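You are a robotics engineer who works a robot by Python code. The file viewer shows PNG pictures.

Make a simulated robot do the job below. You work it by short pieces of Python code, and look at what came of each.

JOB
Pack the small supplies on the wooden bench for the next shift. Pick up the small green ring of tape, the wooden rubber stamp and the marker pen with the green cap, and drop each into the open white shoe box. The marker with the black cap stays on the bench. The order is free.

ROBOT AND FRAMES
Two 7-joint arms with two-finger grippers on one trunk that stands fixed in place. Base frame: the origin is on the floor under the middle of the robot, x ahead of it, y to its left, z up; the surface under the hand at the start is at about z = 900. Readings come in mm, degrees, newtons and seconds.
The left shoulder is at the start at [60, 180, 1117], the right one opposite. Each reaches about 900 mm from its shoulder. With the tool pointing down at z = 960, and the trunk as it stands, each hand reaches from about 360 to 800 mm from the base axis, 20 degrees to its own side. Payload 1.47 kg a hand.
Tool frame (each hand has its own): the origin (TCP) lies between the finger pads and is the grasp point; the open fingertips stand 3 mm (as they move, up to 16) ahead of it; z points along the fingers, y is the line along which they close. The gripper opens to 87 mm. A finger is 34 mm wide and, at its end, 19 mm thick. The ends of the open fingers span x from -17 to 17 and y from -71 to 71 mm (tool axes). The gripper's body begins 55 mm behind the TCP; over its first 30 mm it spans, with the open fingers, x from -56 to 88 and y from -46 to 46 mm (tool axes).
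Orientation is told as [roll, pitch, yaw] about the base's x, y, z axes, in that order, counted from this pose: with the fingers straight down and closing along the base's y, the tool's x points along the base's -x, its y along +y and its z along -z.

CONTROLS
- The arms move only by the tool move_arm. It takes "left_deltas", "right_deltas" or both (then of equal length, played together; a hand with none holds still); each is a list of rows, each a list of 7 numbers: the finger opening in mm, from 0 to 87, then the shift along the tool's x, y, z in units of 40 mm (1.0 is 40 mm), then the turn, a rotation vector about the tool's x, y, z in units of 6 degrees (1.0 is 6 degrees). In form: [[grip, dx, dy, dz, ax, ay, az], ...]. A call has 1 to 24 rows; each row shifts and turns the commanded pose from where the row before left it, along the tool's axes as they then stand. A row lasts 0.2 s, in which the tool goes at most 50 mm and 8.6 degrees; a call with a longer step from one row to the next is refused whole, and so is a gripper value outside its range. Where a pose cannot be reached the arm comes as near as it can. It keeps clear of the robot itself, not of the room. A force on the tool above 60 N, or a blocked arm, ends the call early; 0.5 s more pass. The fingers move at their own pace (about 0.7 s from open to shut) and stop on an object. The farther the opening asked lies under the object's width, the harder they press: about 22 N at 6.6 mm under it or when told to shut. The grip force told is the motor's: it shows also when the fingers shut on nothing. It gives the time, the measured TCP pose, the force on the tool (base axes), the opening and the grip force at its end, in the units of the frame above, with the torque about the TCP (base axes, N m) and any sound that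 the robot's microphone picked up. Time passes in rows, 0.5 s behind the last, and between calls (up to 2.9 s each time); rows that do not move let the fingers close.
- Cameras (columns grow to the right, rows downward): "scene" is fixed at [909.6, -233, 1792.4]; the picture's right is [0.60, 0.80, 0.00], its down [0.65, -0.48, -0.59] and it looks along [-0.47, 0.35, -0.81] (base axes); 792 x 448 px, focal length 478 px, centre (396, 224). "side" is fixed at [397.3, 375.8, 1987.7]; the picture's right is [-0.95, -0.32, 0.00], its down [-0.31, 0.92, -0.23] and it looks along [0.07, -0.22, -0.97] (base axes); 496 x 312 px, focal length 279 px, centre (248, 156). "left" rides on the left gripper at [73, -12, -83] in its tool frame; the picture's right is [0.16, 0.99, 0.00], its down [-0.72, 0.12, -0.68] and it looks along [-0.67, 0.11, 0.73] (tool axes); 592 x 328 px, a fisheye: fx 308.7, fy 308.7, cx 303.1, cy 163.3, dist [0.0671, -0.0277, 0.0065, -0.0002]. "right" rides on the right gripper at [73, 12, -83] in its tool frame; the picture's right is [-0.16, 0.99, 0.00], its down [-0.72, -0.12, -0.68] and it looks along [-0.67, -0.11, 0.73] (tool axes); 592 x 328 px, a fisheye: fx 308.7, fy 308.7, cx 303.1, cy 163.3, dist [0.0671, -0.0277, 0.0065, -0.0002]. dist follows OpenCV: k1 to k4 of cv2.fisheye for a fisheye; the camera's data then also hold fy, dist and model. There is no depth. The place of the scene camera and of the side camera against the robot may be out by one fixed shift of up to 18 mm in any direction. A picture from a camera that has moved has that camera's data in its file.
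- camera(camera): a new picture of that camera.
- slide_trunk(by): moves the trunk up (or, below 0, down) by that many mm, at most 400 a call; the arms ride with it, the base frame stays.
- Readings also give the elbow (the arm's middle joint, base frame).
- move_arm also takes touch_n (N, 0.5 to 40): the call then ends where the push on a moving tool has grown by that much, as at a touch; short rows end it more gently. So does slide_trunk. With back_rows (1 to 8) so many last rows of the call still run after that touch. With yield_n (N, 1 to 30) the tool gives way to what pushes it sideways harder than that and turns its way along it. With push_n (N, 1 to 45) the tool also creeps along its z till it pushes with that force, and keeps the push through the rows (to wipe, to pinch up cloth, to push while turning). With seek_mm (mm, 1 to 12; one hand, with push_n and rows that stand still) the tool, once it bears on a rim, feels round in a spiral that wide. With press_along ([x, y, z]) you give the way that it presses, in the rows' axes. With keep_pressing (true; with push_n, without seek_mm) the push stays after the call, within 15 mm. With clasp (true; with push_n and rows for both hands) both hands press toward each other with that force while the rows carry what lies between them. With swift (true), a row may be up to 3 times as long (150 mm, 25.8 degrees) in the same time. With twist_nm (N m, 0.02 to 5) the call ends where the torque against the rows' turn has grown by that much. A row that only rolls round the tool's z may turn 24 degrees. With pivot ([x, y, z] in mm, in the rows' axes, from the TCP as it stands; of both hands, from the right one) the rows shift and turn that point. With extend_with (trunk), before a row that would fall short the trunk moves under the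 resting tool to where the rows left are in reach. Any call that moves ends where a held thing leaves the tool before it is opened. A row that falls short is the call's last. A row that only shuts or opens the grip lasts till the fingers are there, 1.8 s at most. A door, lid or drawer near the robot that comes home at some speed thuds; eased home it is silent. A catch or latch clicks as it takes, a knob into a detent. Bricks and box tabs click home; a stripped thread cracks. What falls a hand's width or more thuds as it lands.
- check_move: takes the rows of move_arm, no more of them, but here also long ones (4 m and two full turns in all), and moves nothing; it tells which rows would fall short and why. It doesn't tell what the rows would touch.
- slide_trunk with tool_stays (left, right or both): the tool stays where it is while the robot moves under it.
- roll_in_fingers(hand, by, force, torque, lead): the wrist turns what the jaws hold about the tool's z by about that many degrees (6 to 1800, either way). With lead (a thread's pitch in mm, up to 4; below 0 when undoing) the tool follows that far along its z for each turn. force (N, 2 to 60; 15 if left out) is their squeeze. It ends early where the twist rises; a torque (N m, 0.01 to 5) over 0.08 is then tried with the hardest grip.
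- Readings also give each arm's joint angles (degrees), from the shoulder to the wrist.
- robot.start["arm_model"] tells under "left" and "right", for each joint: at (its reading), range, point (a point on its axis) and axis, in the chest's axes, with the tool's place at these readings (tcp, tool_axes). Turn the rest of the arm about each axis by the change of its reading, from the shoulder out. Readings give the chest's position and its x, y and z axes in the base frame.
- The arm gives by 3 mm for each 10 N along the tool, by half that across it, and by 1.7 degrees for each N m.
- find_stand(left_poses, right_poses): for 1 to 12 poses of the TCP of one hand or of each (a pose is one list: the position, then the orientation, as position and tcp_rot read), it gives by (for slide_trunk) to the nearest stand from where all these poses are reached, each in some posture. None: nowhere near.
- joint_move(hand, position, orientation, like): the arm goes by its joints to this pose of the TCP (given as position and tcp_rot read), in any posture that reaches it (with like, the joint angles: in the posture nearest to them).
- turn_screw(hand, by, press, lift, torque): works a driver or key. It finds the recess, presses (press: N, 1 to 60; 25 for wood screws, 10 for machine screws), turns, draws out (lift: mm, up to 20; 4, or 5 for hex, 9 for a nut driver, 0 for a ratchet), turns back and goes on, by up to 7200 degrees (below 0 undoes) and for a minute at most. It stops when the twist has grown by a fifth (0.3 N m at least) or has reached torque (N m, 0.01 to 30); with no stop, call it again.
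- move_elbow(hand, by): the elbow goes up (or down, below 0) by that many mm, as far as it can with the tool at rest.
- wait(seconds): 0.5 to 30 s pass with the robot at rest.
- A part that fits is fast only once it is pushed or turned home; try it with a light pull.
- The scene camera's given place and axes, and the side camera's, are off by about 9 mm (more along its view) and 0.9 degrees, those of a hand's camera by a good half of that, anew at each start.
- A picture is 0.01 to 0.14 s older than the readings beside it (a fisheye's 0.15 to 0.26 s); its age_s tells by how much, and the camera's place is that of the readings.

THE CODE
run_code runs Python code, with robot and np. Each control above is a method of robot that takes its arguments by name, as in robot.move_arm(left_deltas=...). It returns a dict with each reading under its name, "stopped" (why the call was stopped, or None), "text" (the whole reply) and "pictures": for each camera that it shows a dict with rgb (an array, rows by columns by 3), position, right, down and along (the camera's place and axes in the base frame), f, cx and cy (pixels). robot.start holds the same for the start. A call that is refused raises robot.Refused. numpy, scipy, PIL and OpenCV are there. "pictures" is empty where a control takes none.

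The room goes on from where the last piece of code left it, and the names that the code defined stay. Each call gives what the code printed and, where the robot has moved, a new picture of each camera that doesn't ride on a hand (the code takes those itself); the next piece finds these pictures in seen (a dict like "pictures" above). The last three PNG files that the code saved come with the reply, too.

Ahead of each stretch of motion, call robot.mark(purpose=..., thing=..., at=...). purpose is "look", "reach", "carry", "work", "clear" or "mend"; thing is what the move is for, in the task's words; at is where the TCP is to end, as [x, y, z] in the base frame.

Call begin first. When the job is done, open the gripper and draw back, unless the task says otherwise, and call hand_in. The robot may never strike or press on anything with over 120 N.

Request:
begin()

```text
The code runs in /workdir/runs/start0.
time: 0.0
left_position: [498.4, 352.5, 1265.4]
left_tcp_rot: [0.0, 0.0, -0.1]
left_contact_force: [0.3, -0.1, -0.3]
left_torque: [-0.03, -0.01, 0.02]
left_finger_gap: 86.6
left_grip_force: 0.2
left_joint angles: [6.4, 10.6, 0.4, 80.8, -20.1, 86.7, -5.2]
left_elbow: [165.1, 312.2, 1443.1]
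right_position: [456.4, -84.4, 1279.8]
right_tcp_rot: [0.0, 0.0, 0.1]
right_contact_force: [-0.1, -0.4, 0.1]
right_torque: [-0.04, 0.0, 0.02]
right_finger_gap: 86.7
right_grip_force: 0.0
right_joint angles: [-21.7, 12.5, 7.6, 91.9, -19.1, 86.1, 32.4]
right_elbow: [167.7, -255.2, 1460.1]
trunk travel left (down, up): [-116.0, 114.0]
chest position: [29.5, -0.2, 1118.3]
chest axes: [[1.0, -0.0004, 0.0], [0.0004, 1.0, 0.0], [0.0, 0.0, 1.0]]
at 0 s; pictures: scene, side
```

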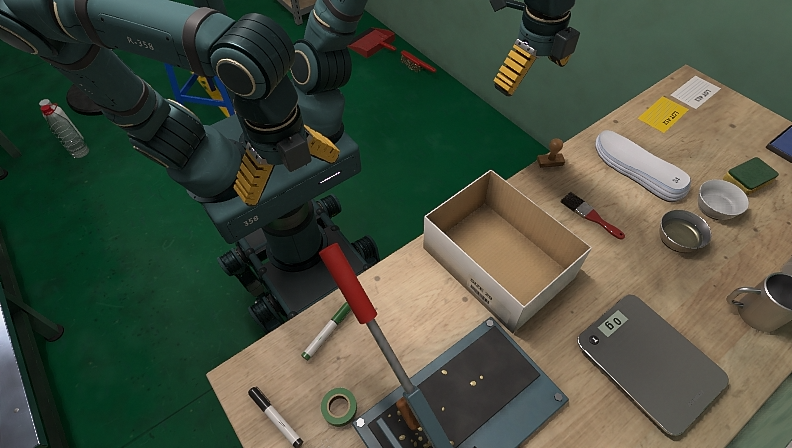

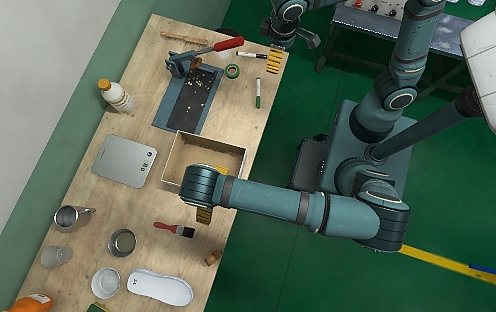

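```python
from PIL import Image
import cv2
print(robot.start.keys())
P=robot.start['pictures']
for k,v in P.items():
    print(k,{a:b for a,b in v.items() if a!='rgb'})
def save(rgb,name,box=None,s=2):
    im=Image.fromarray(np.asarray(rgb).astype(np.uint8))
    if box: im=im.crop(box)
    im=im.resize((int(im.width*s),int(im.height*s)),Image.LANCZOS); im.save(name)
save(P['scene']['rgb'],'scene.png',None,2)
L=robot.camera(camera='left');R=robot.camera(camera='right')
save(L['pictures']['left']['rgb'],'l.png');save(R['pictures']['right']['rgb'],'r.png')
for k,v in [('l',L['pictures']['left']),('r',R['pictures']['right'])]:
    print(k,{a:b for a,b in v.items() if a!='rgb'})
print(robot.start['arm_model'])
```

```text
dict_keys(['stopped', 'text', 'time', 'left_position', 'left_tcp_rot', 'left_contact_force', 'left_torque', 'left_finger_gap', 'left_grip_force', 'left_joint angles', 'left_elbow', 'right_position', 'right_tcp_rot', 'right_contact_force', 'right_torque', 'right_finger_gap', 'right_grip_force', 'right_joint angles', 'right_elbow', 'trunk travel left (down, up)', 'chest position', 'chest axes', 'pictures', 'arm_model'])
scene {'position': array([ 909.6, -233. , 1792.4]), 'right': array([0.5956, 0.8033, 0.    ]), 'down': array([ 0.6514, -0.483 , -0.5852]), 'along': array([-0.47  ,  0.3485, -0.8109]), 'f': 477.9, 'cx': 396.0, 'cy': 224.0, 'age_s': 0.068}
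right {'position': array([ 385.5,  -72.3, 1362.1]), 'right': array([ 1.594e-01,  9.872e-01, -6.000e-04]), 'down': array([ 0.7235, -0.1165,  0.6803]), 'along': array([ 0.6715, -0.1089, -0.7329]), 'f': 308.7, 'cx': 303.1, 'cy': 163.3, 'fy': 308.7, 'dist': array([ 0.0671, -0.0277,  0.0065, -0.0002]), 'model': 'fisheye', 'age_s': 0.237}
left {'position': array([ 425.8,  341.5, 1349.3]), 'right': array([-1.575e-01,  9.876e-01, -8.000e-04]), 'down': array([0.7241, 0.116 , 0.6799]), 'along': array([ 0.6715,  0.1065, -0.7333]), 'f': 308.7, 'cx': 303.1, 'cy': 163.3, 'fy': 308.7, 'dist': array([ 0.0671, -0.0277,  0.0065, -0.0002]), 'model': 'fisheye', 'age_s': 0.23}
side {'position': array([ 397.3,  375.8, 1987.7]), 'right': array([-0.9488, -0.3158,  0.    ]), 'down': array([-0.3071,  0.9228, -0.2327]), 'along': array([ 0.0735, -0.2208, -0.9726]), 'f': 278.8, 'cx': 248.0, 'cy': 156.0, 'age_s': 0.059}
l {'position': array([ 425.8,  341.5, 1349.3]), 'right': array([-1.575e-01,  9.876e-01, -8.000e-04]), 'down': array([0.7241, 0.116 , 0.6799]), 'along': array([ 0.6715,  0.1065, -0.7333]), 'f': 308.7, 'cx': 303.1, 'cy': 163.3, 'fy': 308.7, 'dist': array([ 0.0671, -0.0277,  0.0065, -0.0002]), 'model': 'fisheye', 'age_s': 0.23}
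r {'position': array([ 385.5,  -72.3, 1362.1]), 'right': array([ 1.594e-01,  9.872e-01, -6.000e-04]), 'down': array([ 0.7235, -0.1165,  0.6803]), 'along': array([ 0.6715, -0.1089, -0.7329]), 'f': 308.7, 'cx': 303.1, 'cy': 163.3, 'fy': 308.7, 'dist': array([ 0.0671, -0.0277,  0.0065, -0.0002]), 'model': 'fisheye', 'age_s': 0.237}
{'left': {'at': [6.4, 10.59, 0.43, 80.77, -20.05, 86.68, -5.17], 'range': [[-129.0, 129.0], [-84.0, 118.0], [-147.0, 147.0], [2.0, 147.0], [-164.0, 164.0], [-115.0, 115.0], [-172.0, 172.0]], 'point': [[30.0, 122.9, -155.6], [30.0, 179.7, 0.0], [49.9, 218.6, 100.1], [133.2, 310.6, 325.8], [240.9, 333.2, 354.7], [468.1, 353.7, 341.5], [468.1, 353.7, 271.5]], 'axis': [[0.0, 0.3429, 0.9394], [-0.1114, 0.9335, -0.3408], [-0.1826, -0.3563, -0.9164], [-0.1041, 0.9338, -0.3423], [-0.9943, -0.0896, 0.0579], [-0.0897, 0.996, 0.0], [0.0, 0.0, 1.0]], 'slides': [False, False, False, False, False, False, False], 'tcp': [468.1, 353.7, 149.1], 'tool_axes': [[-1.0, 0.0003, 0.0], [0.0003, 1.0, 0.0], [0.0, 0.0, -1.0]]}, 'right': {'at': [-21.74, 12.54, 7.59, 91.87, -19.08, 86.1, 32.37], 'range': [[-129.0, 129.0], [-84.0, 118.0], [-147.0, 147.0], [2.0, 147.0], [-164.0, 164.0], [-115.0, 115.0], [-172.0, 172.0]], 'point': [[30.0, -122.9, -155.6], [30.0, -179.7, 0.0], [52.0, -208.0, 103.2], [135.3, -254.3, 342.4], [234.5, -206.0, 370.5], [427.1, -84.0, 355.0], [427.1, -84.0, 285.0]], 'axis': [[0.0, 0.3429, -0.9394], [-0.3704, 0.8726, 0.3185], [0.2017, -0.2592, 0.9446], [-0.4868, 0.8103, 0.3263], [0.8429, 0.5338, -0.068], [-0.535, 0.8448, 0.0002], [-0.0001, 0.0002, -1.0]], 'slides': [False, False, False, False, False, False, False], 'tcp': [427.1, -84.0, 162.5], 'tool_axes': [[-1.0, 0.0004, 0.0001], [0.0004, 1.0, 0.0002], [-0.0001, 0.0002, -1.0]]}}
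at 0 s; pictures: scene.png, l.png, r.png
```

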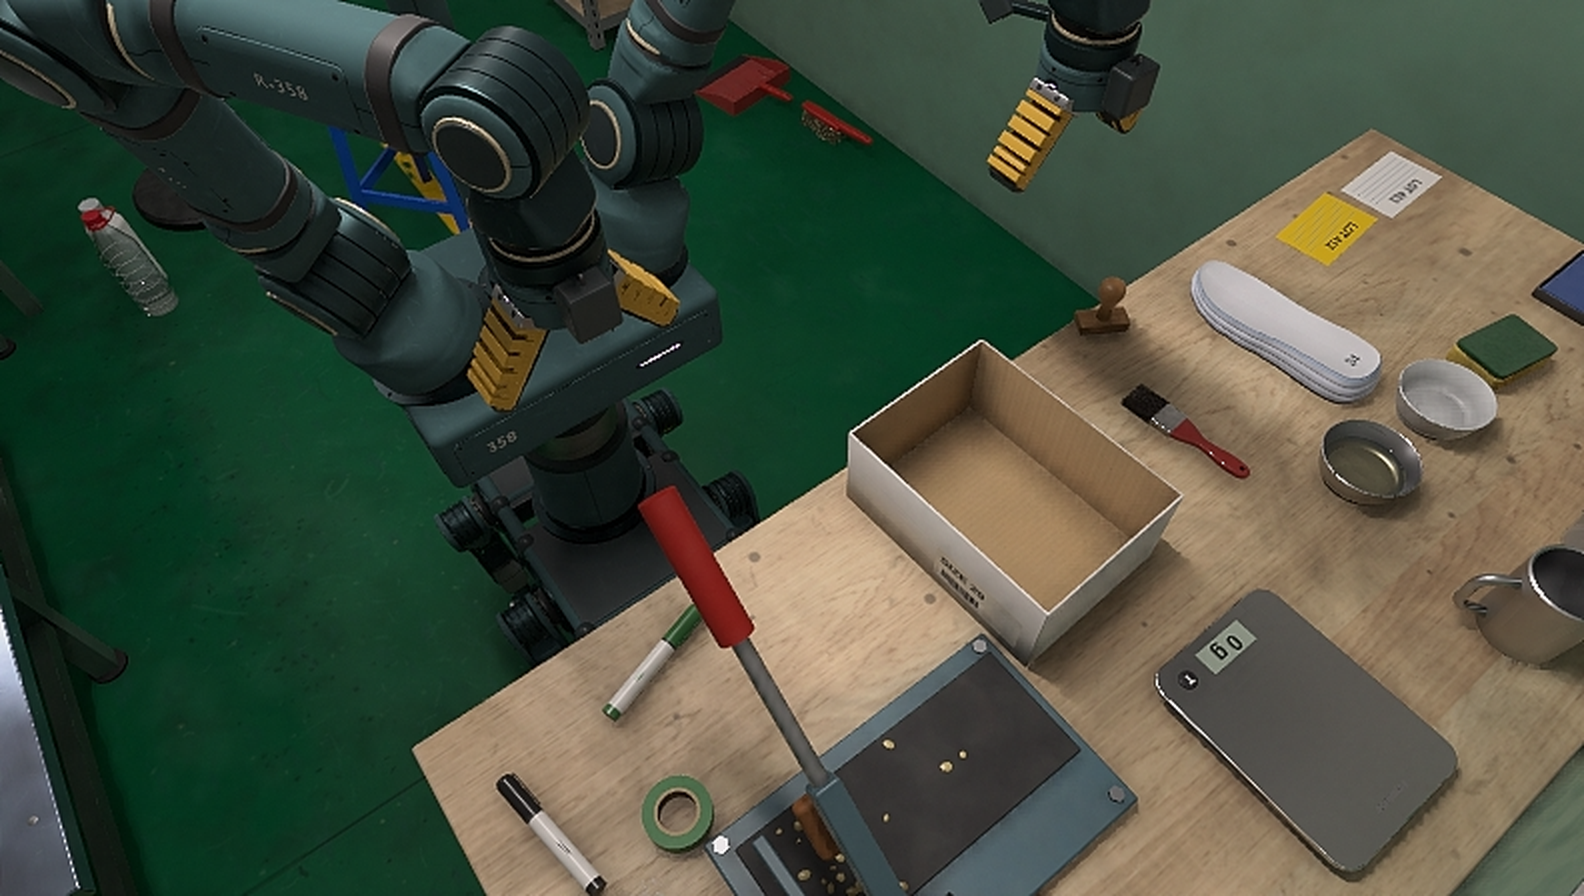

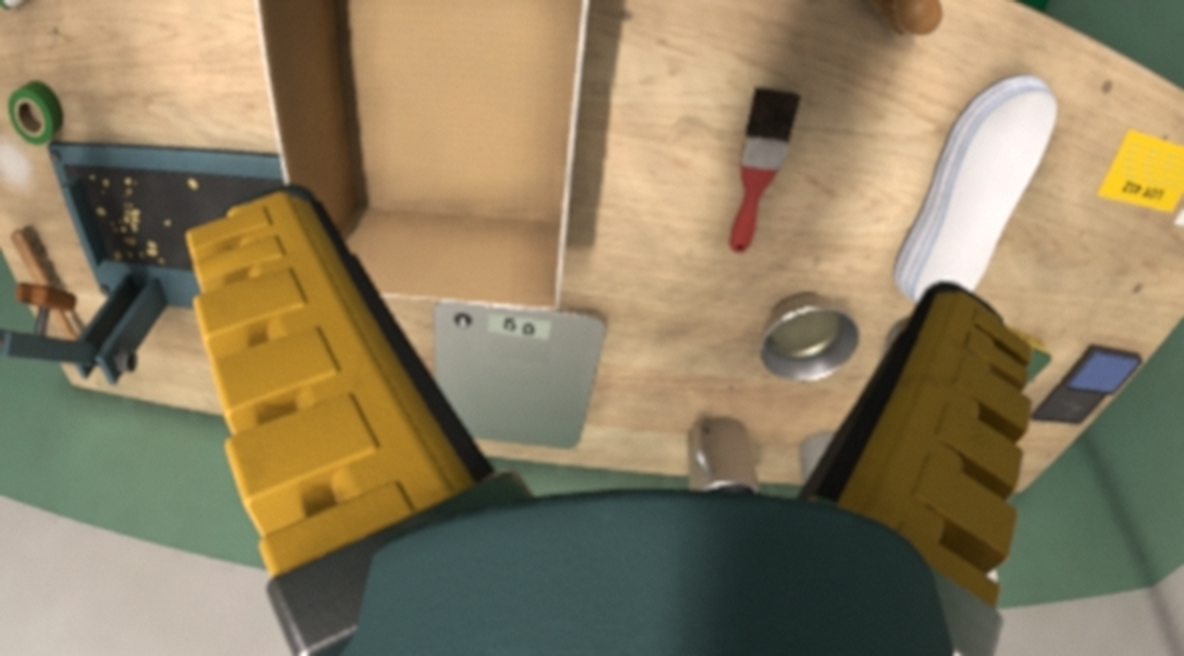

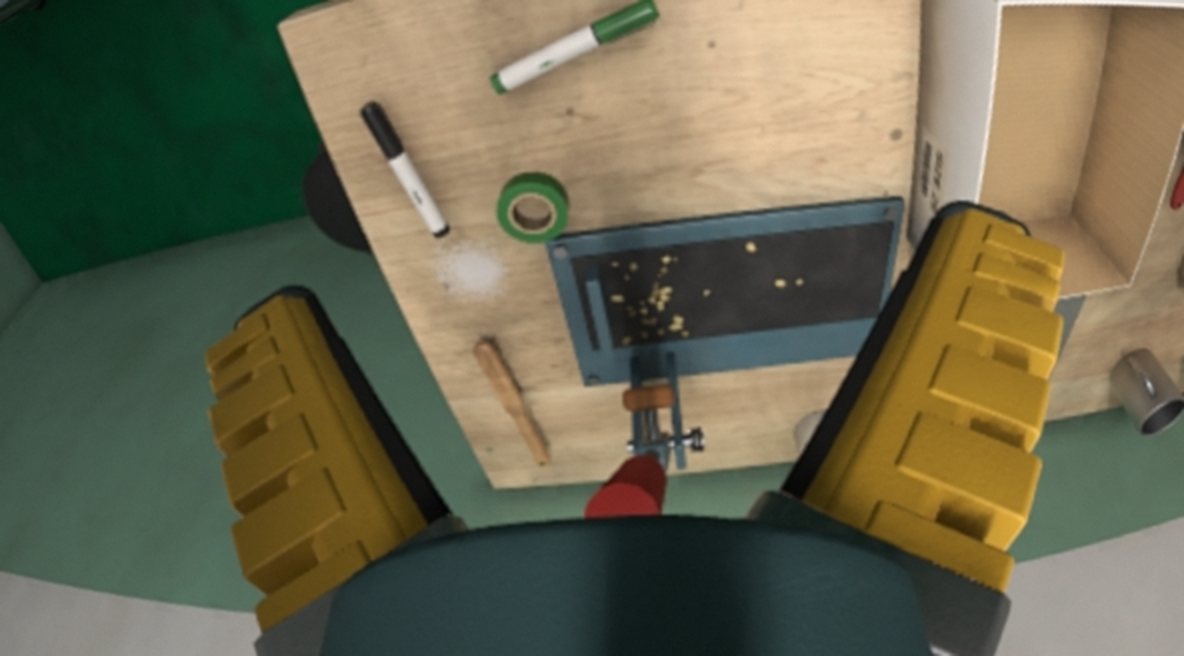

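```python
S=P['scene'];D=P['side'];Lp=L['pictures']['left'];Rp=R['pictures']['right']
def ray(c,u,v):
    if c.get('model')=='fisheye':
        K=np.array([[c['f'],0,c['cx']],[0,c['fy'],c['cy']],[0,0,1.]])
        x,y=cv2.fisheye.undistortPoints(np.array([[[u,v]]],float),K,np.array(c['dist'],float))[0,0]
    else:
        x=(u-c['cx'])/c['f'];y=(v-c['cy'])/c['f']
    d=np.array(c['along'])+x*np.array(c['right'])+y*np.array(c['down'])
    return np.array(c['position'],float),d/np.linalg.norm(d)
def onz(c,u,v,z):
    o,d=ray(c,u,v);return o+d*(z-o[2])/d[2]
def proj(c,p):
    q=np.array(p,float)-c['position']
    x,y,z=q@c['right'],q@c['down'],q@c['along']
    if c.get('model')=='fisheye':
        r=np.hypot(x,y);th=np.arctan2(r,z);k=c['dist']
        td=th*(1+k[0]*th**2+k[1]*th**4+k[2]*th**6+k[3]*th**8)
        return np.array([c['cx']+c['f']*td*x/r,c['cy']+c['fy']*td*y/r])
    return np.array([c['cx']+c['f']*x/z,c['cy']+c['f']*y/z])
def tri(*obs):
    A=np.zeros((3,3));b=np.zeros(3);rs=[]
    for c,u,v in obs:
        o,d=ray(c,u,v);M=np.eye(3)-np.outer(d,d);A+=M;b+=M@o;rs.append((o,M))
    p=np.linalg.solve(A,b)
    return p.round(1),[round(float(np.linalg.norm(M@(p-o))),1) for o,M in rs]
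def grid(c,name,box,s,step=10,pts=[]):
    from PIL import ImageDraw
    im=Image.fromarray(np.asarray(c['rgb']).astype(np.uint8)).crop(box)
    im=im.resize((im.width*s,im.height*s),Image.BICUBIC)
    dr=ImageDraw.Draw(im)
    for u in range((box[0]//step+1)*step,box[2],step):
        X=(u-box[0]+.5)*s; dr.line([X,0,X,8],fill='yellow'); dr.text((X+2,8),str(u),fill='yellow')
    for v in range((box[1]//step+1)*step,box[3],step):
        Y=(v-box[1]+.5)*s; dr.line([0,Y,8,Y],fill='yellow'); dr.text((10,Y-5),str(v),fill='yellow')
    for p in pts:
        u,v=proj(c,p);X=(u-box[0]+.5)*s;Y=(v-box[1]+.5)*s
        dr.ellipse([X-2,Y-2,X+2,Y+2],fill='magenta')
    im.save(name)
grid(D,'a.png',(130,0,300,140),7)
grid(S,'b.png',(200,230,520,448),4,20)
grid(D,'c.png',(140,120,270,290),6)
```

```text
at 0 s; pictures: a.png, b.png, c.png
```

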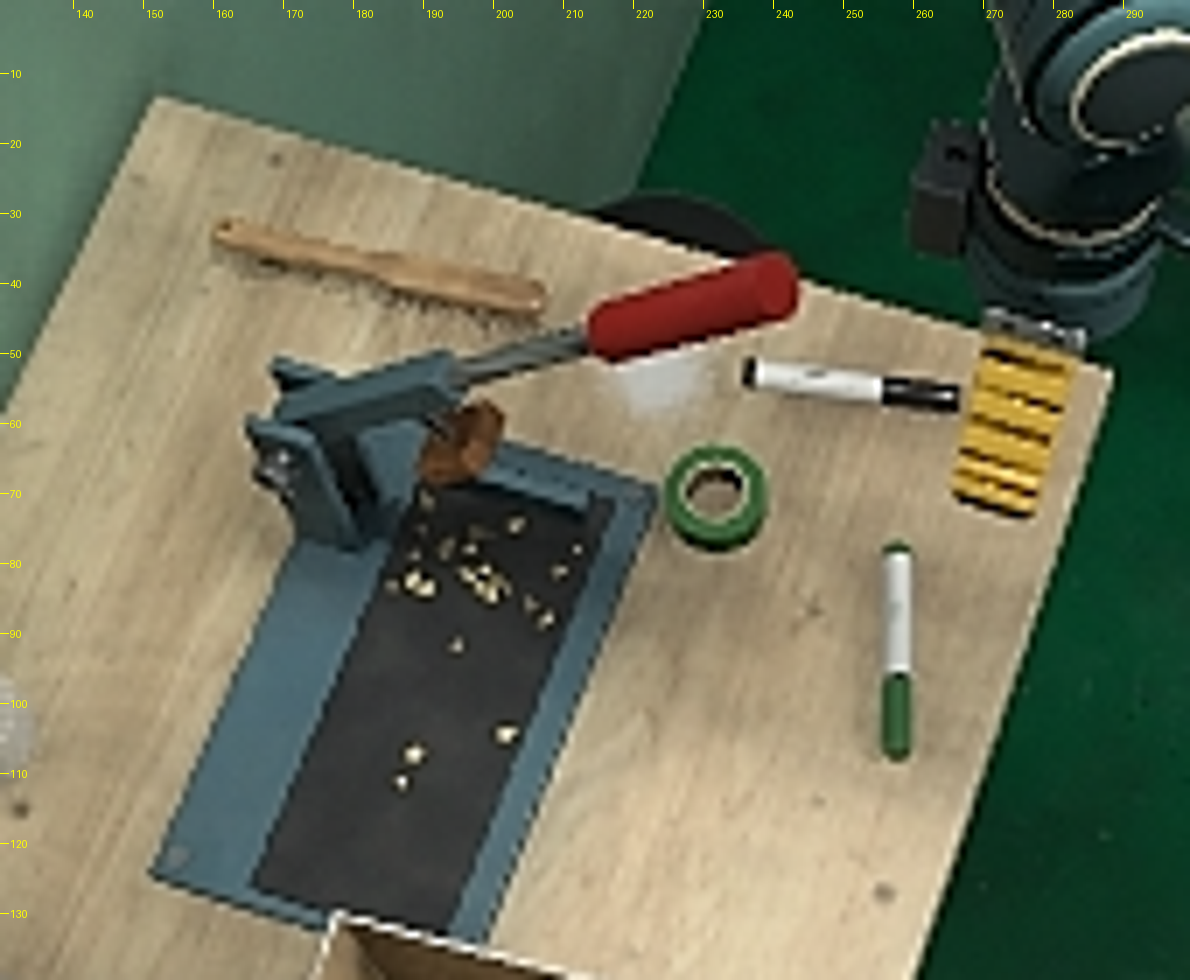

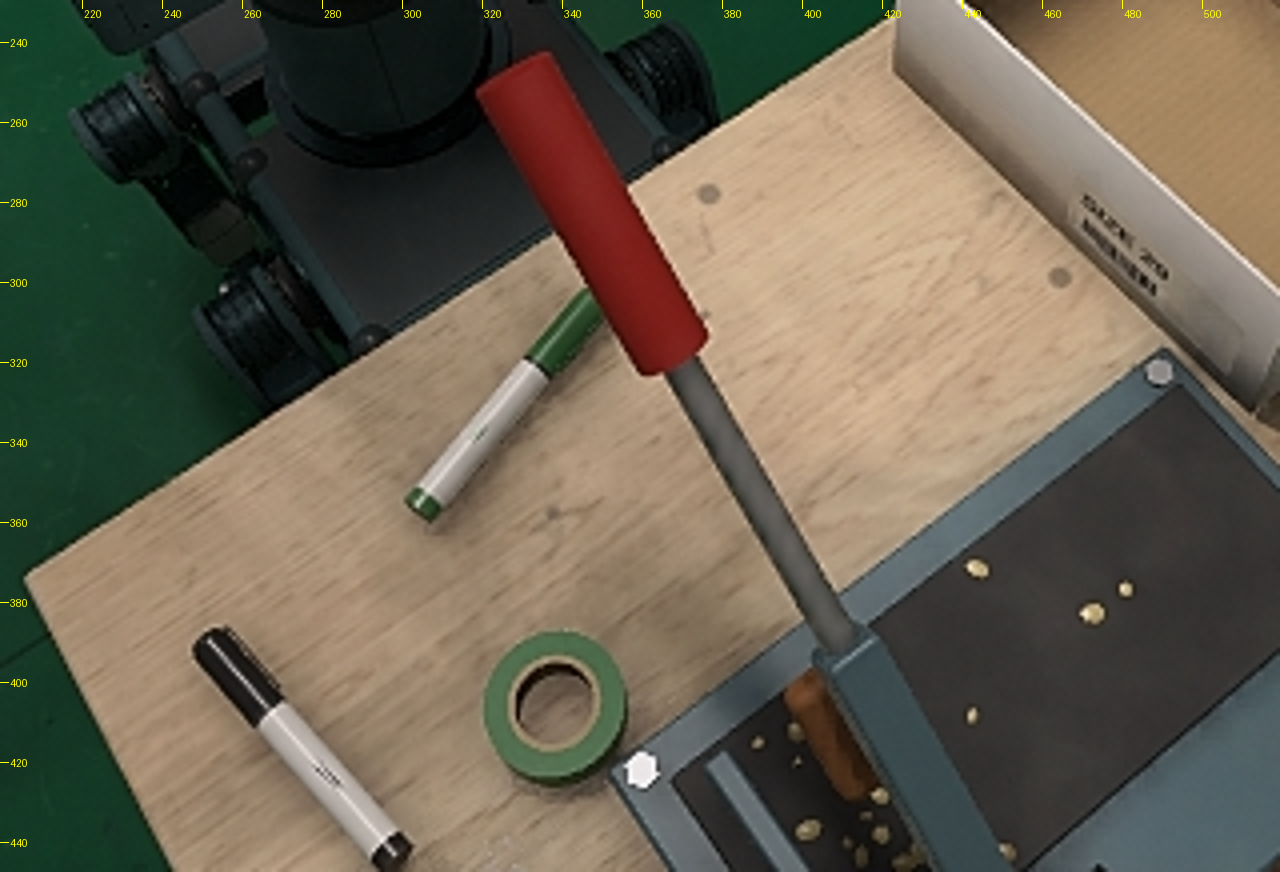

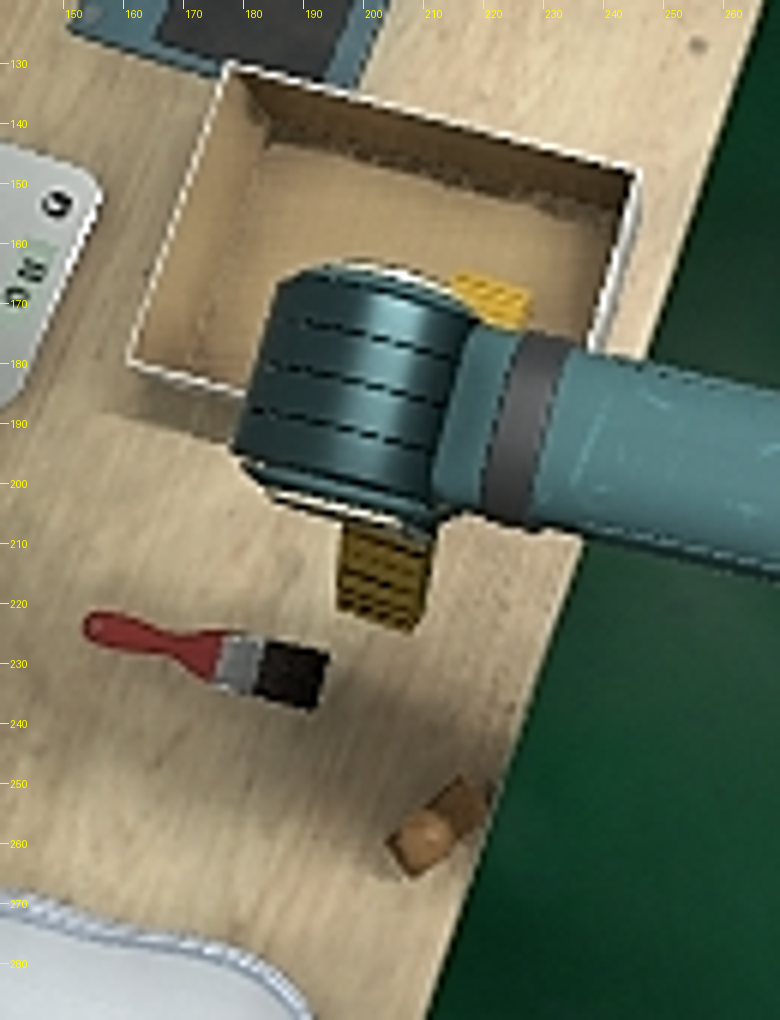

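```python
grid(Rp,'a.png',(130,0,370,200),5,20)
grid(Rp,'b.png',(340,0,592,200),5,20)
grid(S,'c.png',(410,125,650,345),5,20)
```

```text
at 0 s; pictures: a.png, b.png, c.png
```

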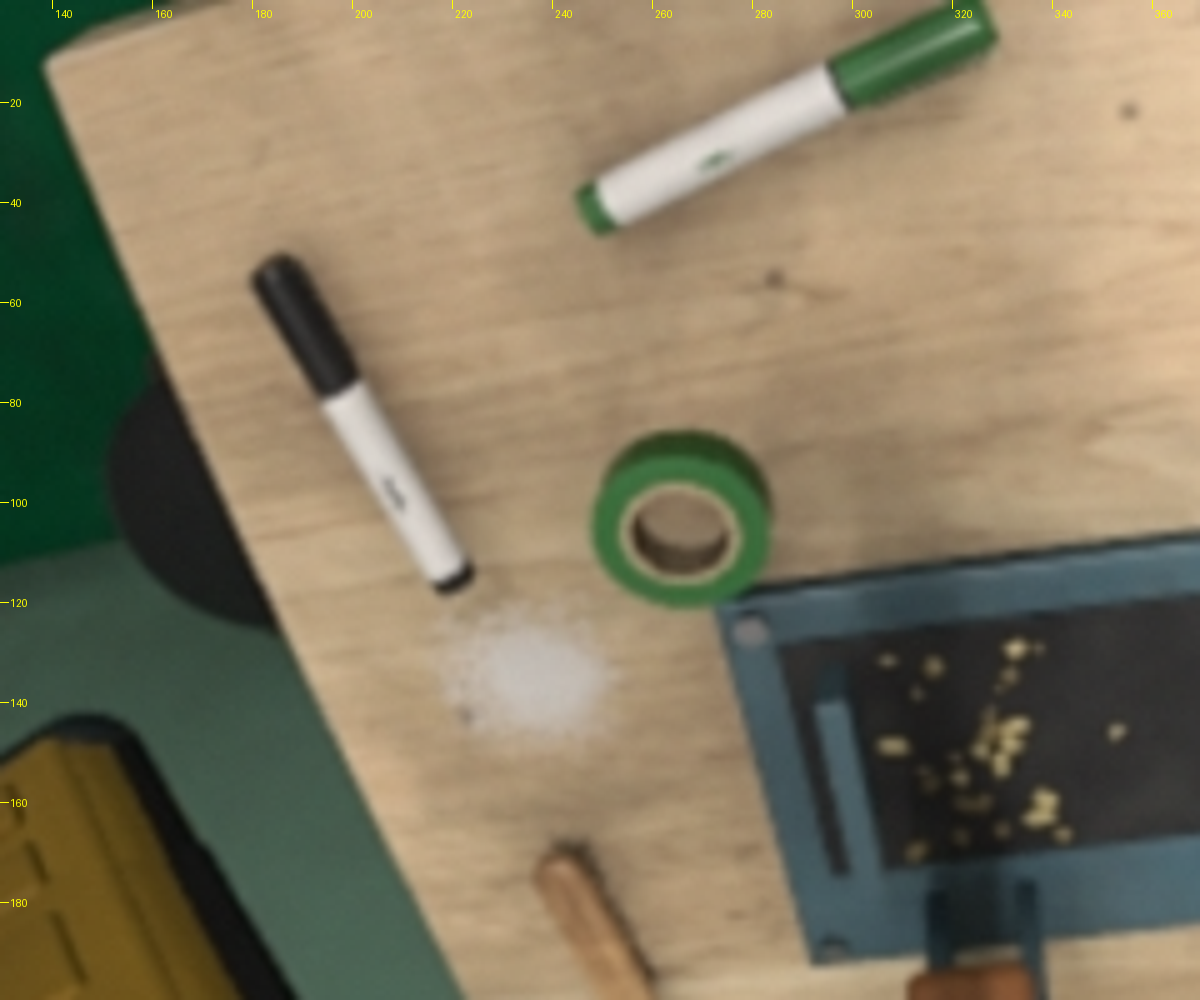

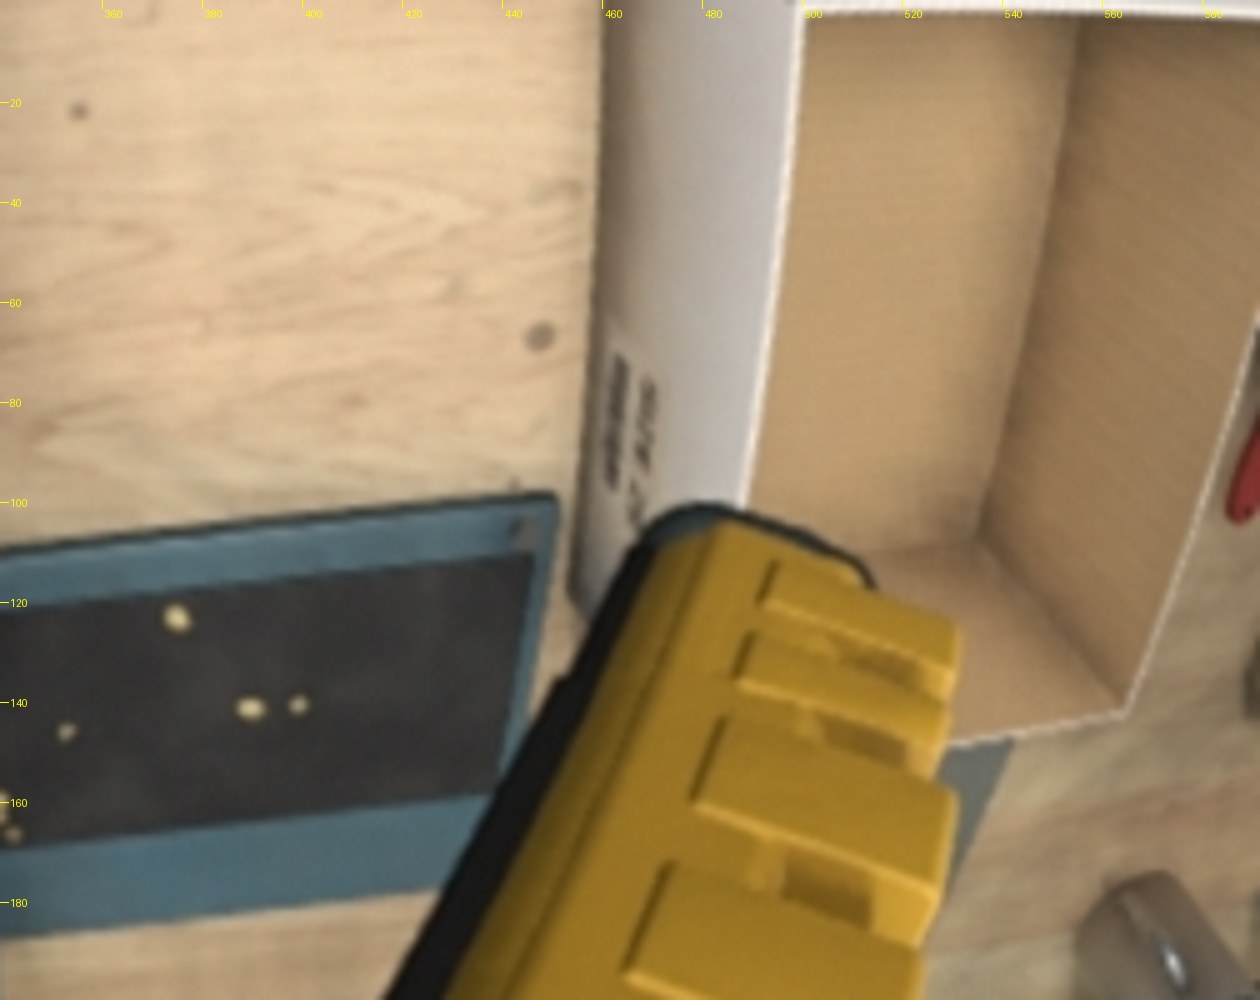

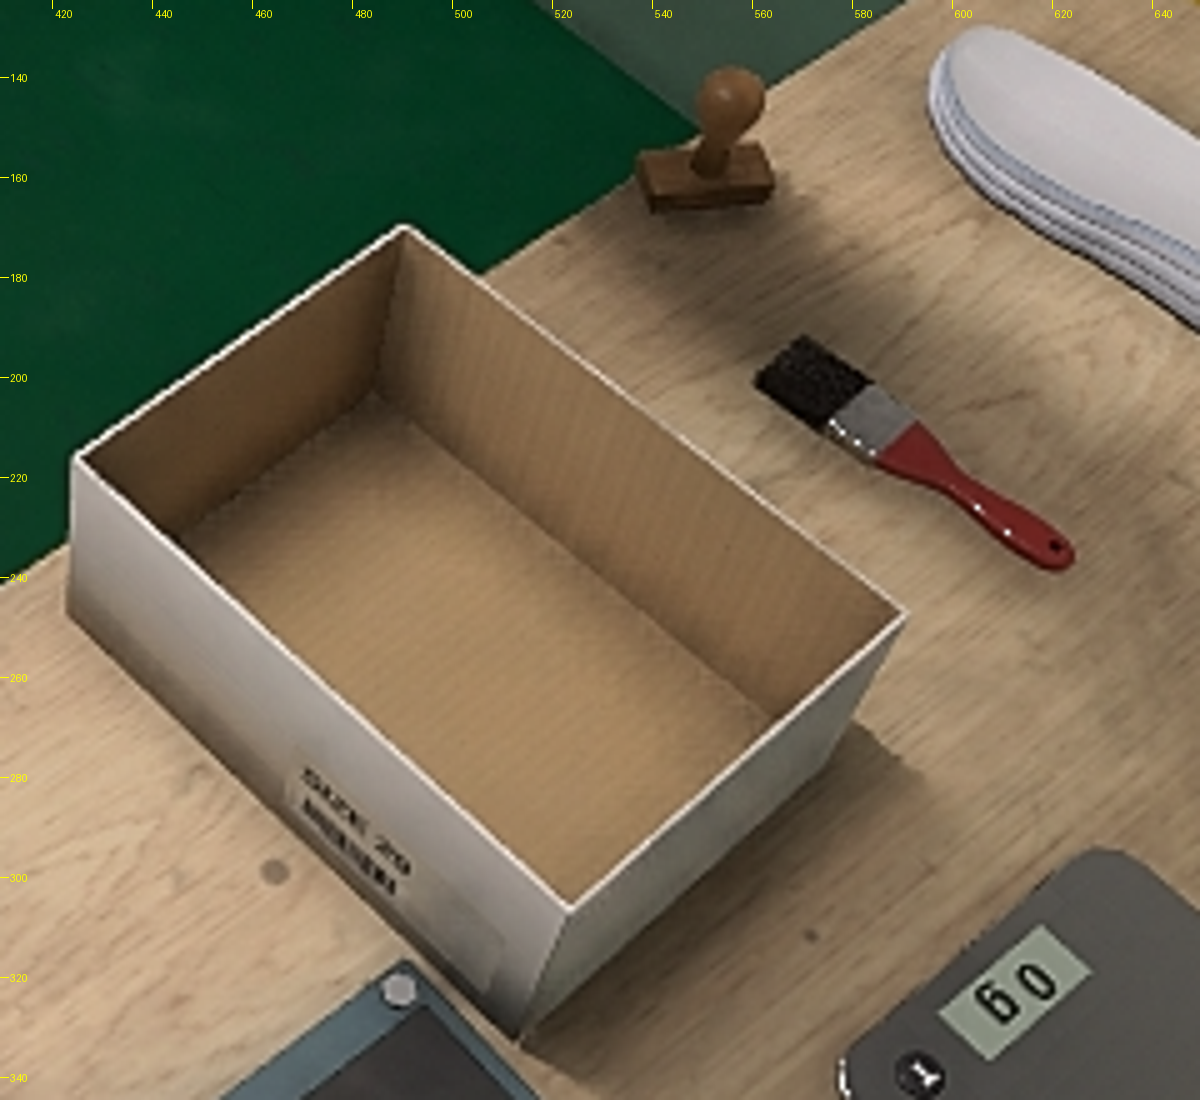

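```python
grid(Lp,'a.png',(0,0,300,230),4,20)
grid(Lp,'b.png',(290,0,592,230),4,20)
grid(S,'c.png',(525,130,580,180),16,5)
```

```text
at 0 s; pictures: a.png, b.png, c.png
```

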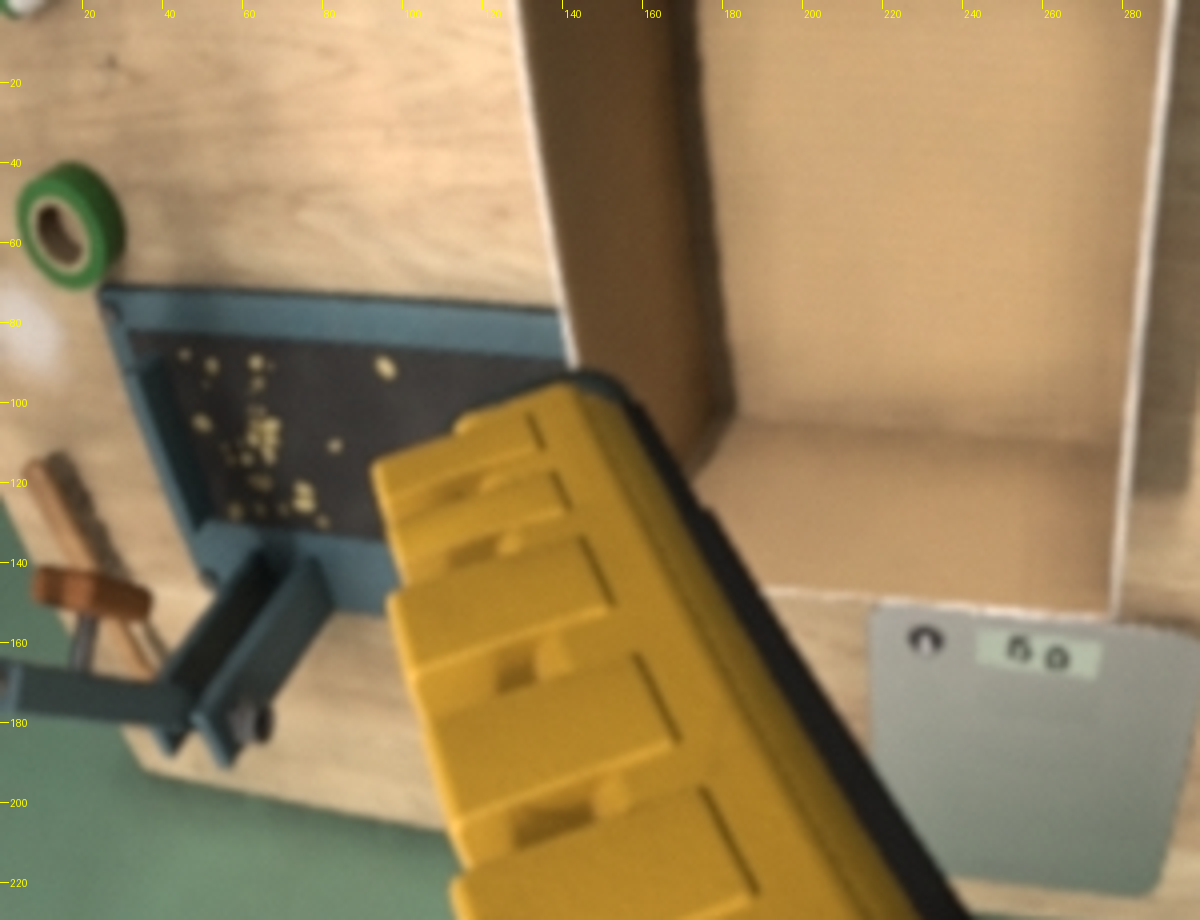

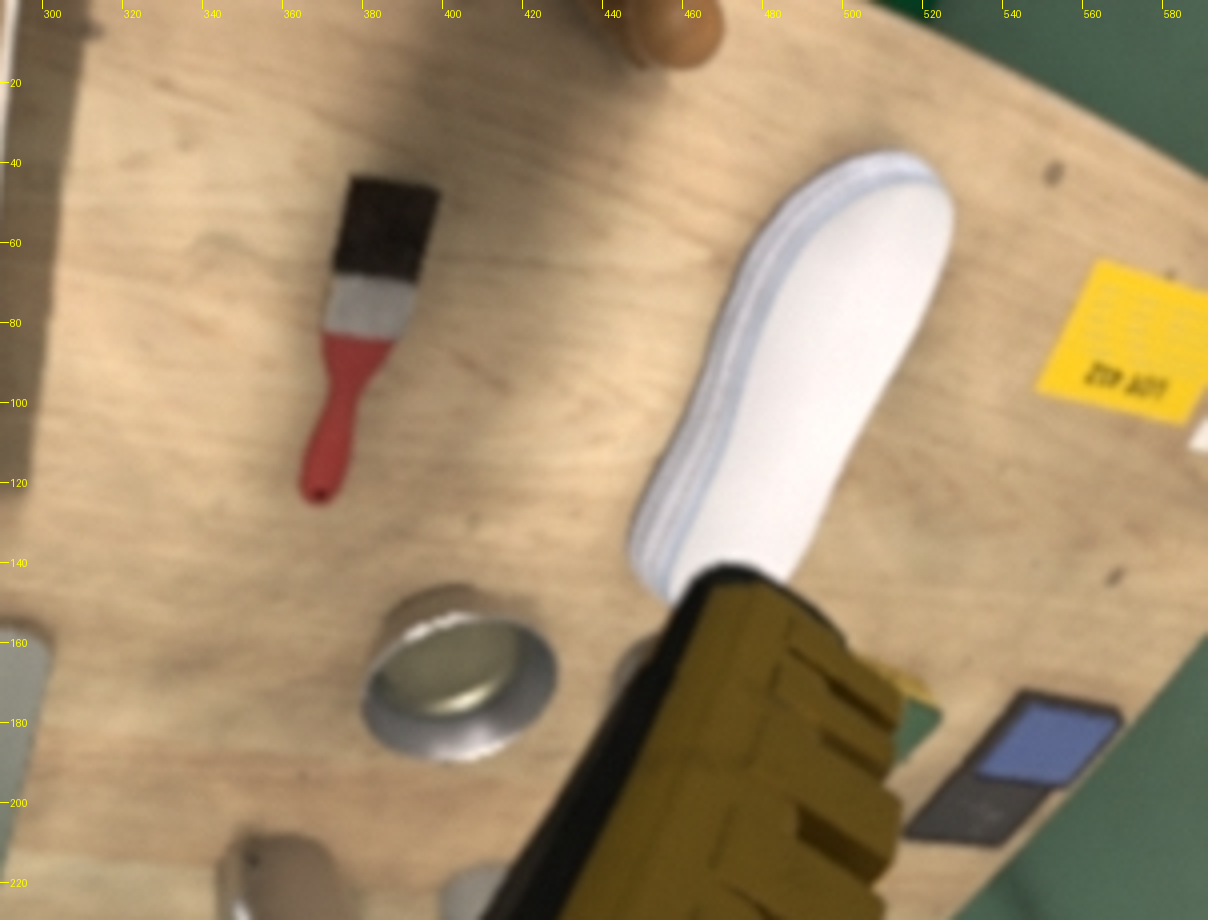

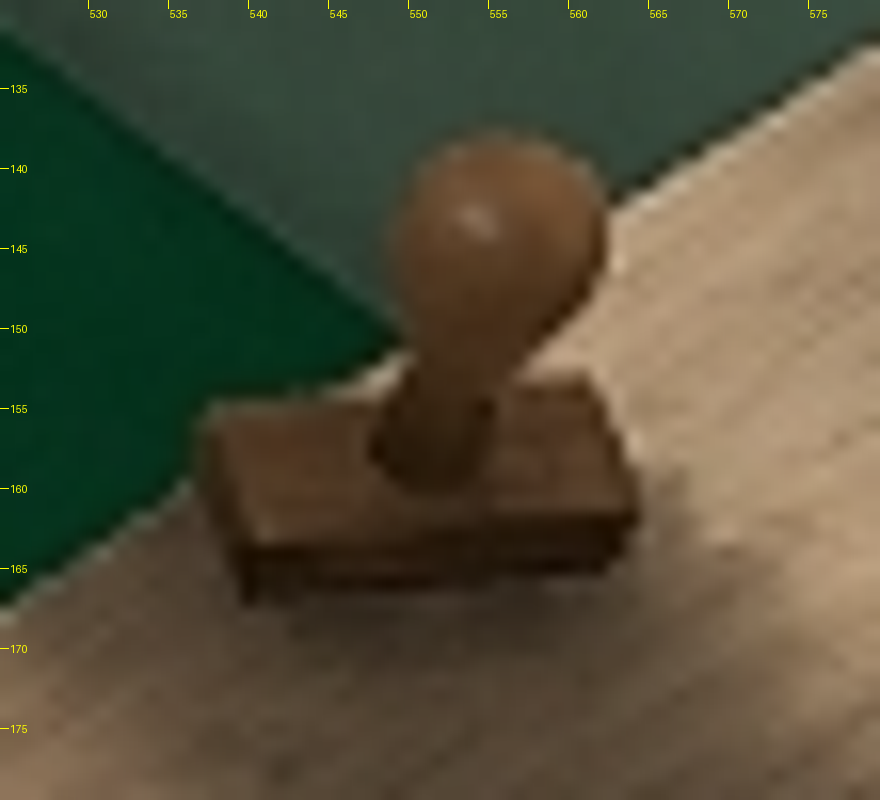

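```python
from scipy.optimize import least_squares
from scipy.spatial.transform import Rotation as Rot
OBS={
'tcorner':{'D':(288.5,52.5),'S':(205.75,374),'R':(138.3,12.7)},
'tape':{'D':(231.6,69.8),'S':(338.25,405.25),'R':(265.7,105.3),'L':(14.25,58)},
'gj':{'D':(257.6,95.6),'S':(333.75,321.5),'R':(297.1,16.9)},
'gt':{'D':(257.6,78.4),'S':(306.5,353.75),'R':(250.9,40.1)},
'ge':{'D':(257.6,108),'R':(327,3)},
'bj':{'D':(255.6,55.2),'S':(267.25,408),'R':(197.7,77.5)},
'bt':{'D':(237.6,52.8),'S':(296,440.25),'R':(219.3,113.9)},
'cA':{'D':(201.8,104.5),'S':(443.75,371.5),'R':(374.9,122.9),'L':(96,91.25)},
'cB':{'D':(188.6,107.1),'S':(472.5,382.75),'R':(389.5,141.1)},
'cC':{'D':(186.9,111.1),'S':(481,376.75),'R':(399.3,140.5)},
'cD':{'D':(194.8,91.8),'S':(442.5,408.25),'R':(352.9,145.9),'L':(83.25,110.75)},
'k1':{'D':(255.8,126.9),'S':(376.75,278)},
'k2':{'D':(245.8,86.5),'S':(337.75,358),'R':(284.5,55.3),'L':(27.25,15)},
'k3':{'S':(464.5,298.75),'R':(447.5,66.7)},
'bolt1':{'S':(360,422),'R':(279.7,125.7)},
'platec':{'S':(352,422.5),'R':(272.5,120.5),'D':(223.3,69.2),'L':(24.5,72.5)},
'htip':{'D':(240.6,40.1),'S':(328,247.75)},
'hbase':{'D':(215.5,47.2),'S':(367.75,317.5)},
'rodbase':{'D':(194.5,53.3),'S':(410,390)},
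'boxNR':{'D':(246,148.2),'S':(424.5,215.9),'R':(499.1,1.1)},
'boxFR':{'D':(177.5,130),'S':(523.5,306.3)},
'boxFL':{'D':(160.8,179.8),'S':(590.9,247.1),'R':(564.9,142.3),'L':(278.25,152.5)},
'knob':{'D':(210.8,260),'S':(555.7,144.5),'L':(459.5,6.25)},
'brush':{'S':(620.5,233.7),'L':(369.5,123),'D':(155.3,223.8)},
'btn':{'S':(593.5,339.9),'L':(231,159.5),'D':(149,153.6)},
'k4':{'S':(615.2,121),'L':(552.8,42.8)},
'k5':{'S':(732.2,125.7),'L':(568.3,143.7)},
}
TABLE=['tcorner','k1','k2','k3','k4','k5']
CAMS={'S':(S,'S'),'D':(D,'D'),'L':(Lp,'L'),'R':(Rp,'R')}
def corr(c,p):
    A=np.array([c['right'],c['down'],c['along']]).T
    A2=A@Rot.from_rotvec(np.radians(p[3:6])).as_matrix()
    c2=dict(c);c2['position']=np.array(c['position'])+A@p[:3]
    c2['right'],c2['down'],c2['along']=A2.T
    return c2
def bundle(ztab=None,verbose=True):
    names=list(OBS);G=['S','D','L','R']
    X0=np.array([tri(*[(CAMS[k][0],*uv) for k,uv in OBS[n].items()])[0] for n in names])
    def f(x):
        cp={g:x[6*i:6*i+6] for i,g in enumerate(G)};sh=x[24:27];zt=x[27];X=x[28:].reshape(-1,3)
        cs={}
        for k,(c,g) in CAMS.items():
            cs[k]=corr(c,cp[g])
            if g in 'SD': cs[k]['position']=cs[k]['position']+sh
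        r=[]
        for n,p in zip(names,X):
            for k,uv in OBS[n].items(): r+=list((proj(cs[k],p)-uv)/(0.6 if k in 'SDLR' else 1.2))
            if n in TABLE: r.append((p[2]-zt)/0.5)
        for g in G:
            r+=list(cp[g][:3]/(8 if g in 'SD' else 3))+list(cp[g][3:]/(0.6 if g in 'SD' else 0.35))
        r+=list(sh/8); r.append((zt-900)/8 if ztab is None else (zt-ztab)/0.7)
        f.o=(cs,cp,sh,zt,dict(zip(names,X)))
        return np.array(r)
    x0=np.r_[np.zeros(27),900,X0.ravel()]
    s=least_squares(f,x0,loss='soft_l1',f_scale=2);f(s.x)
    cs,cp,sh,zt,X=f.o
    if verbose:
        print('cost',s.cost,'zt',zt,'sh',sh.round(1));[print(g,cp[g].round(2)) for g in G]
        for n in names: print(n,X[n].round(1),{k:round(float(np.linalg.norm(proj(cs[k],X[n])-uv)),1) for k,uv in OBS[n].items()})
    return cs,cp,zt,X
cs,cp,zt,X=bundle()
print('boxNL',onz(cs['S'],490.5,169.9,X['boxNR'][2]))
print(proj(cs['R'],X['htip']),proj(cs['R'],X['hbase']))
```

```text
cost 15.214703336786997 zt 893.7564245660549 sh [-1.5  6.4 -6.6]
S [ 1.25  4.99  5.6  -0.23 -0.64  1.09]
D [ 0.97  6.   -2.35 -0.46 -0.06  0.45]
L [-1.4   2.16 -1.06 -0.34  0.17 -0.34]
R [ 0.26 -0.94 -0.22  0.02 -0.15 -0.08]
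tcorner [ 449.8 -348.8  893.7] {'D': 0.5, 'S': 0.3, 'R': 0.3}
tape [ 653.7 -182.6  911. ] {'D': 0.2, 'S': 0.3, 'R': 0.4, 'L': 0.5}
gj [ 512.8 -103.   905.5] {'D': 0.7, 'S': 0.4, 'R': 0.3}
gt [ 536.5 -179.   904.9] {'D': 0.6, 'S': 0.3, 'R': 0.2}
ge [499.9 -56.9 897.6] {'D': 0.4, 'R': 0.1}
bj [ 580.4 -284.5  905.6] {'D': 0.4, 'S': 0.3, 'R': 0.3}
bt [ 657.8 -270.6  906.5] {'D': 0.3, 'S': 0.3, 'R': 0.3}
cA [720.9   3.9 909.1] {'D': 0.2, 'S': 0.0, 'R': 0.1, 'L': 0.1}
cB [767.9  31.8 908.9] {'D': 0.2, 'S': 0.1, 'R': 0.1}
cC [769.1  51.1 909. ] {'D': 0.1, 'S': 0.1, 'R': 0.1}
cD [768.8 -39.7 909.2] {'D': 0.1, 'S': 0.1, 'R': 0.2, 'L': 0.1}
k1 [480.5  24.5 893.8] {'D': 0.3, 'S': 0.1}
k2 [ 575.1 -134.9  893.7] {'D': 0.2, 'S': 0.2, 'R': 0.1, 'L': 0.3}
k3 [628.9 138.2 893.7] {'S': 0.2, 'R': 0.2}
bolt1 [ 700.2 -167.7  909.7] {'S': 0.1, 'R': 0.1}
platec [ 691.2 -178.8  902.3] {'S': 0.4, 'R': 0.5, 'D': 0.0, 'L': 0.7}
htip [ 577.7 -101.  1251.4] {'D': 0.3, 'S': 0.1}
hbase [ 661.8 -101.4 1180.8] {'D': 1.0, 'S': 0.3}
rodbase [ 753.9 -101.2 1101.8] {'D': 0.1, 'S': 0.0}
boxNR [ 481.1  149.4 1010.4] {'D': 0.3, 'S': 0.2, 'R': 0.2}
boxFR [ 740.   162.  1010.8] {'D': 0.1, 'S': 0.0}
boxFL [ 730.2  352.4 1008.5] {'D': 0.3, 'S': 0.3, 'R': 0.4, 'L': 0.6}
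knob [478.4 556.1 956.6] {'D': 0.4, 'S': 0.5, 'L': 0.3}
brush [723.  508.8 904.9] {'S': 0.1, 'L': 0.1, 'D': 0.1}
btn [847.  265.5 912.2] {'S': 0.1, 'L': 0.1, 'D': 0.1}
k4 [483.6 802.7 893.8] {'S': 0.3, 'L': 0.2}
k5 [ 681.4 1026.2  893.7] {'S': 0.1, 'L': 0.1}
boxNL [ 472.3114789   338.09321765 1010.38038837]
[306.70496555 259.19682506] [318.13378318 239.77867779]
at 0 s; pictures: none, as the robot has not moved
```

```python
R0=np.diag([-1.,1,-1])
def RM(rpy): return Rot.from_euler('xyz',rpy,degrees=True).as_matrix()@R0
def RPY(M): return Rot.from_matrix(M@R0.T).as_euler('xyz',degrees=True)
st=robot.start
def tp(h,q,s=None):
    s=s or st
    return np.array(s[h+'_position'])+RM(s[h+'_tcp_rot'])@np.array(q,float)
pts=[]
for h in ['left','right']:
    pts+=[tp(h,q) for q in [(0,0,0),(17,71,3),(-17,71,3),(17,-71,3),(-17,-71,3),(88,0,-85),(-56,0,-85),(0,0,-192),(0,50,-192),(0,-50,-192),(-50,0,-192),(0,0,-242)]]
grid(cs['S'],'a.png',(200,0,600,220),3,20,pts)
grid(cs['D'],'b.png',(240,0,340,90),10,10,pts)
for z in [905,960]:
  print(z,[onz(cs['S'],u,v,z).round() for u,v in [(537,155),(561,153),(564,161.5),(540,163.3)]])
print('tape',[ (onz(cs['R'],u,v,911)-X['tape']).round(1) for u,v in [(247.8,105),(283,105),(266,120.5),(266,90)]])
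print('tape',[ np.linalg.norm(onz(cs['S'],u,v,911)-X['tape']).round(1) for u,v in [(320.5,405.5),(356,405),(338.5,387)]])
print(robot.find_stand(left_poses=[[478,556,955,0,0,0],[670,285,962,0,0,0],[670,285,1100,0,0,0]],right_poses=[[519,-121,912,0,0,-73],[450,-110,1020,0,0,-73],[654,-183,910,0,0,40],[600,225,930,0,0,0],[600,225,1060,0,0,0]]))
```

```text
905 [array([447., 540., 905.]), array([479., 592., 905.]), array([503., 576., 905.]), array([471., 526., 905.])]
960 [array([476., 492., 960.]), array([506., 541., 960.]), array([529., 525., 960.]), array([499., 478., 960.])]
tape [array([ -6.8, -30. ,   0. ]), array([ 3.7, 30. ,  0. ]), array([30.4, -6.4,  0. ]), array([-30. ,   7.9,   0. ])]
tape [np.float64(31.0), np.float64(31.6), np.float64(31.3)]
{'stopped': None, 'text': 'by: None', 'by': None, 'pictures': {}}
at 0 s; pictures: scene, side, a.png, b.png
```

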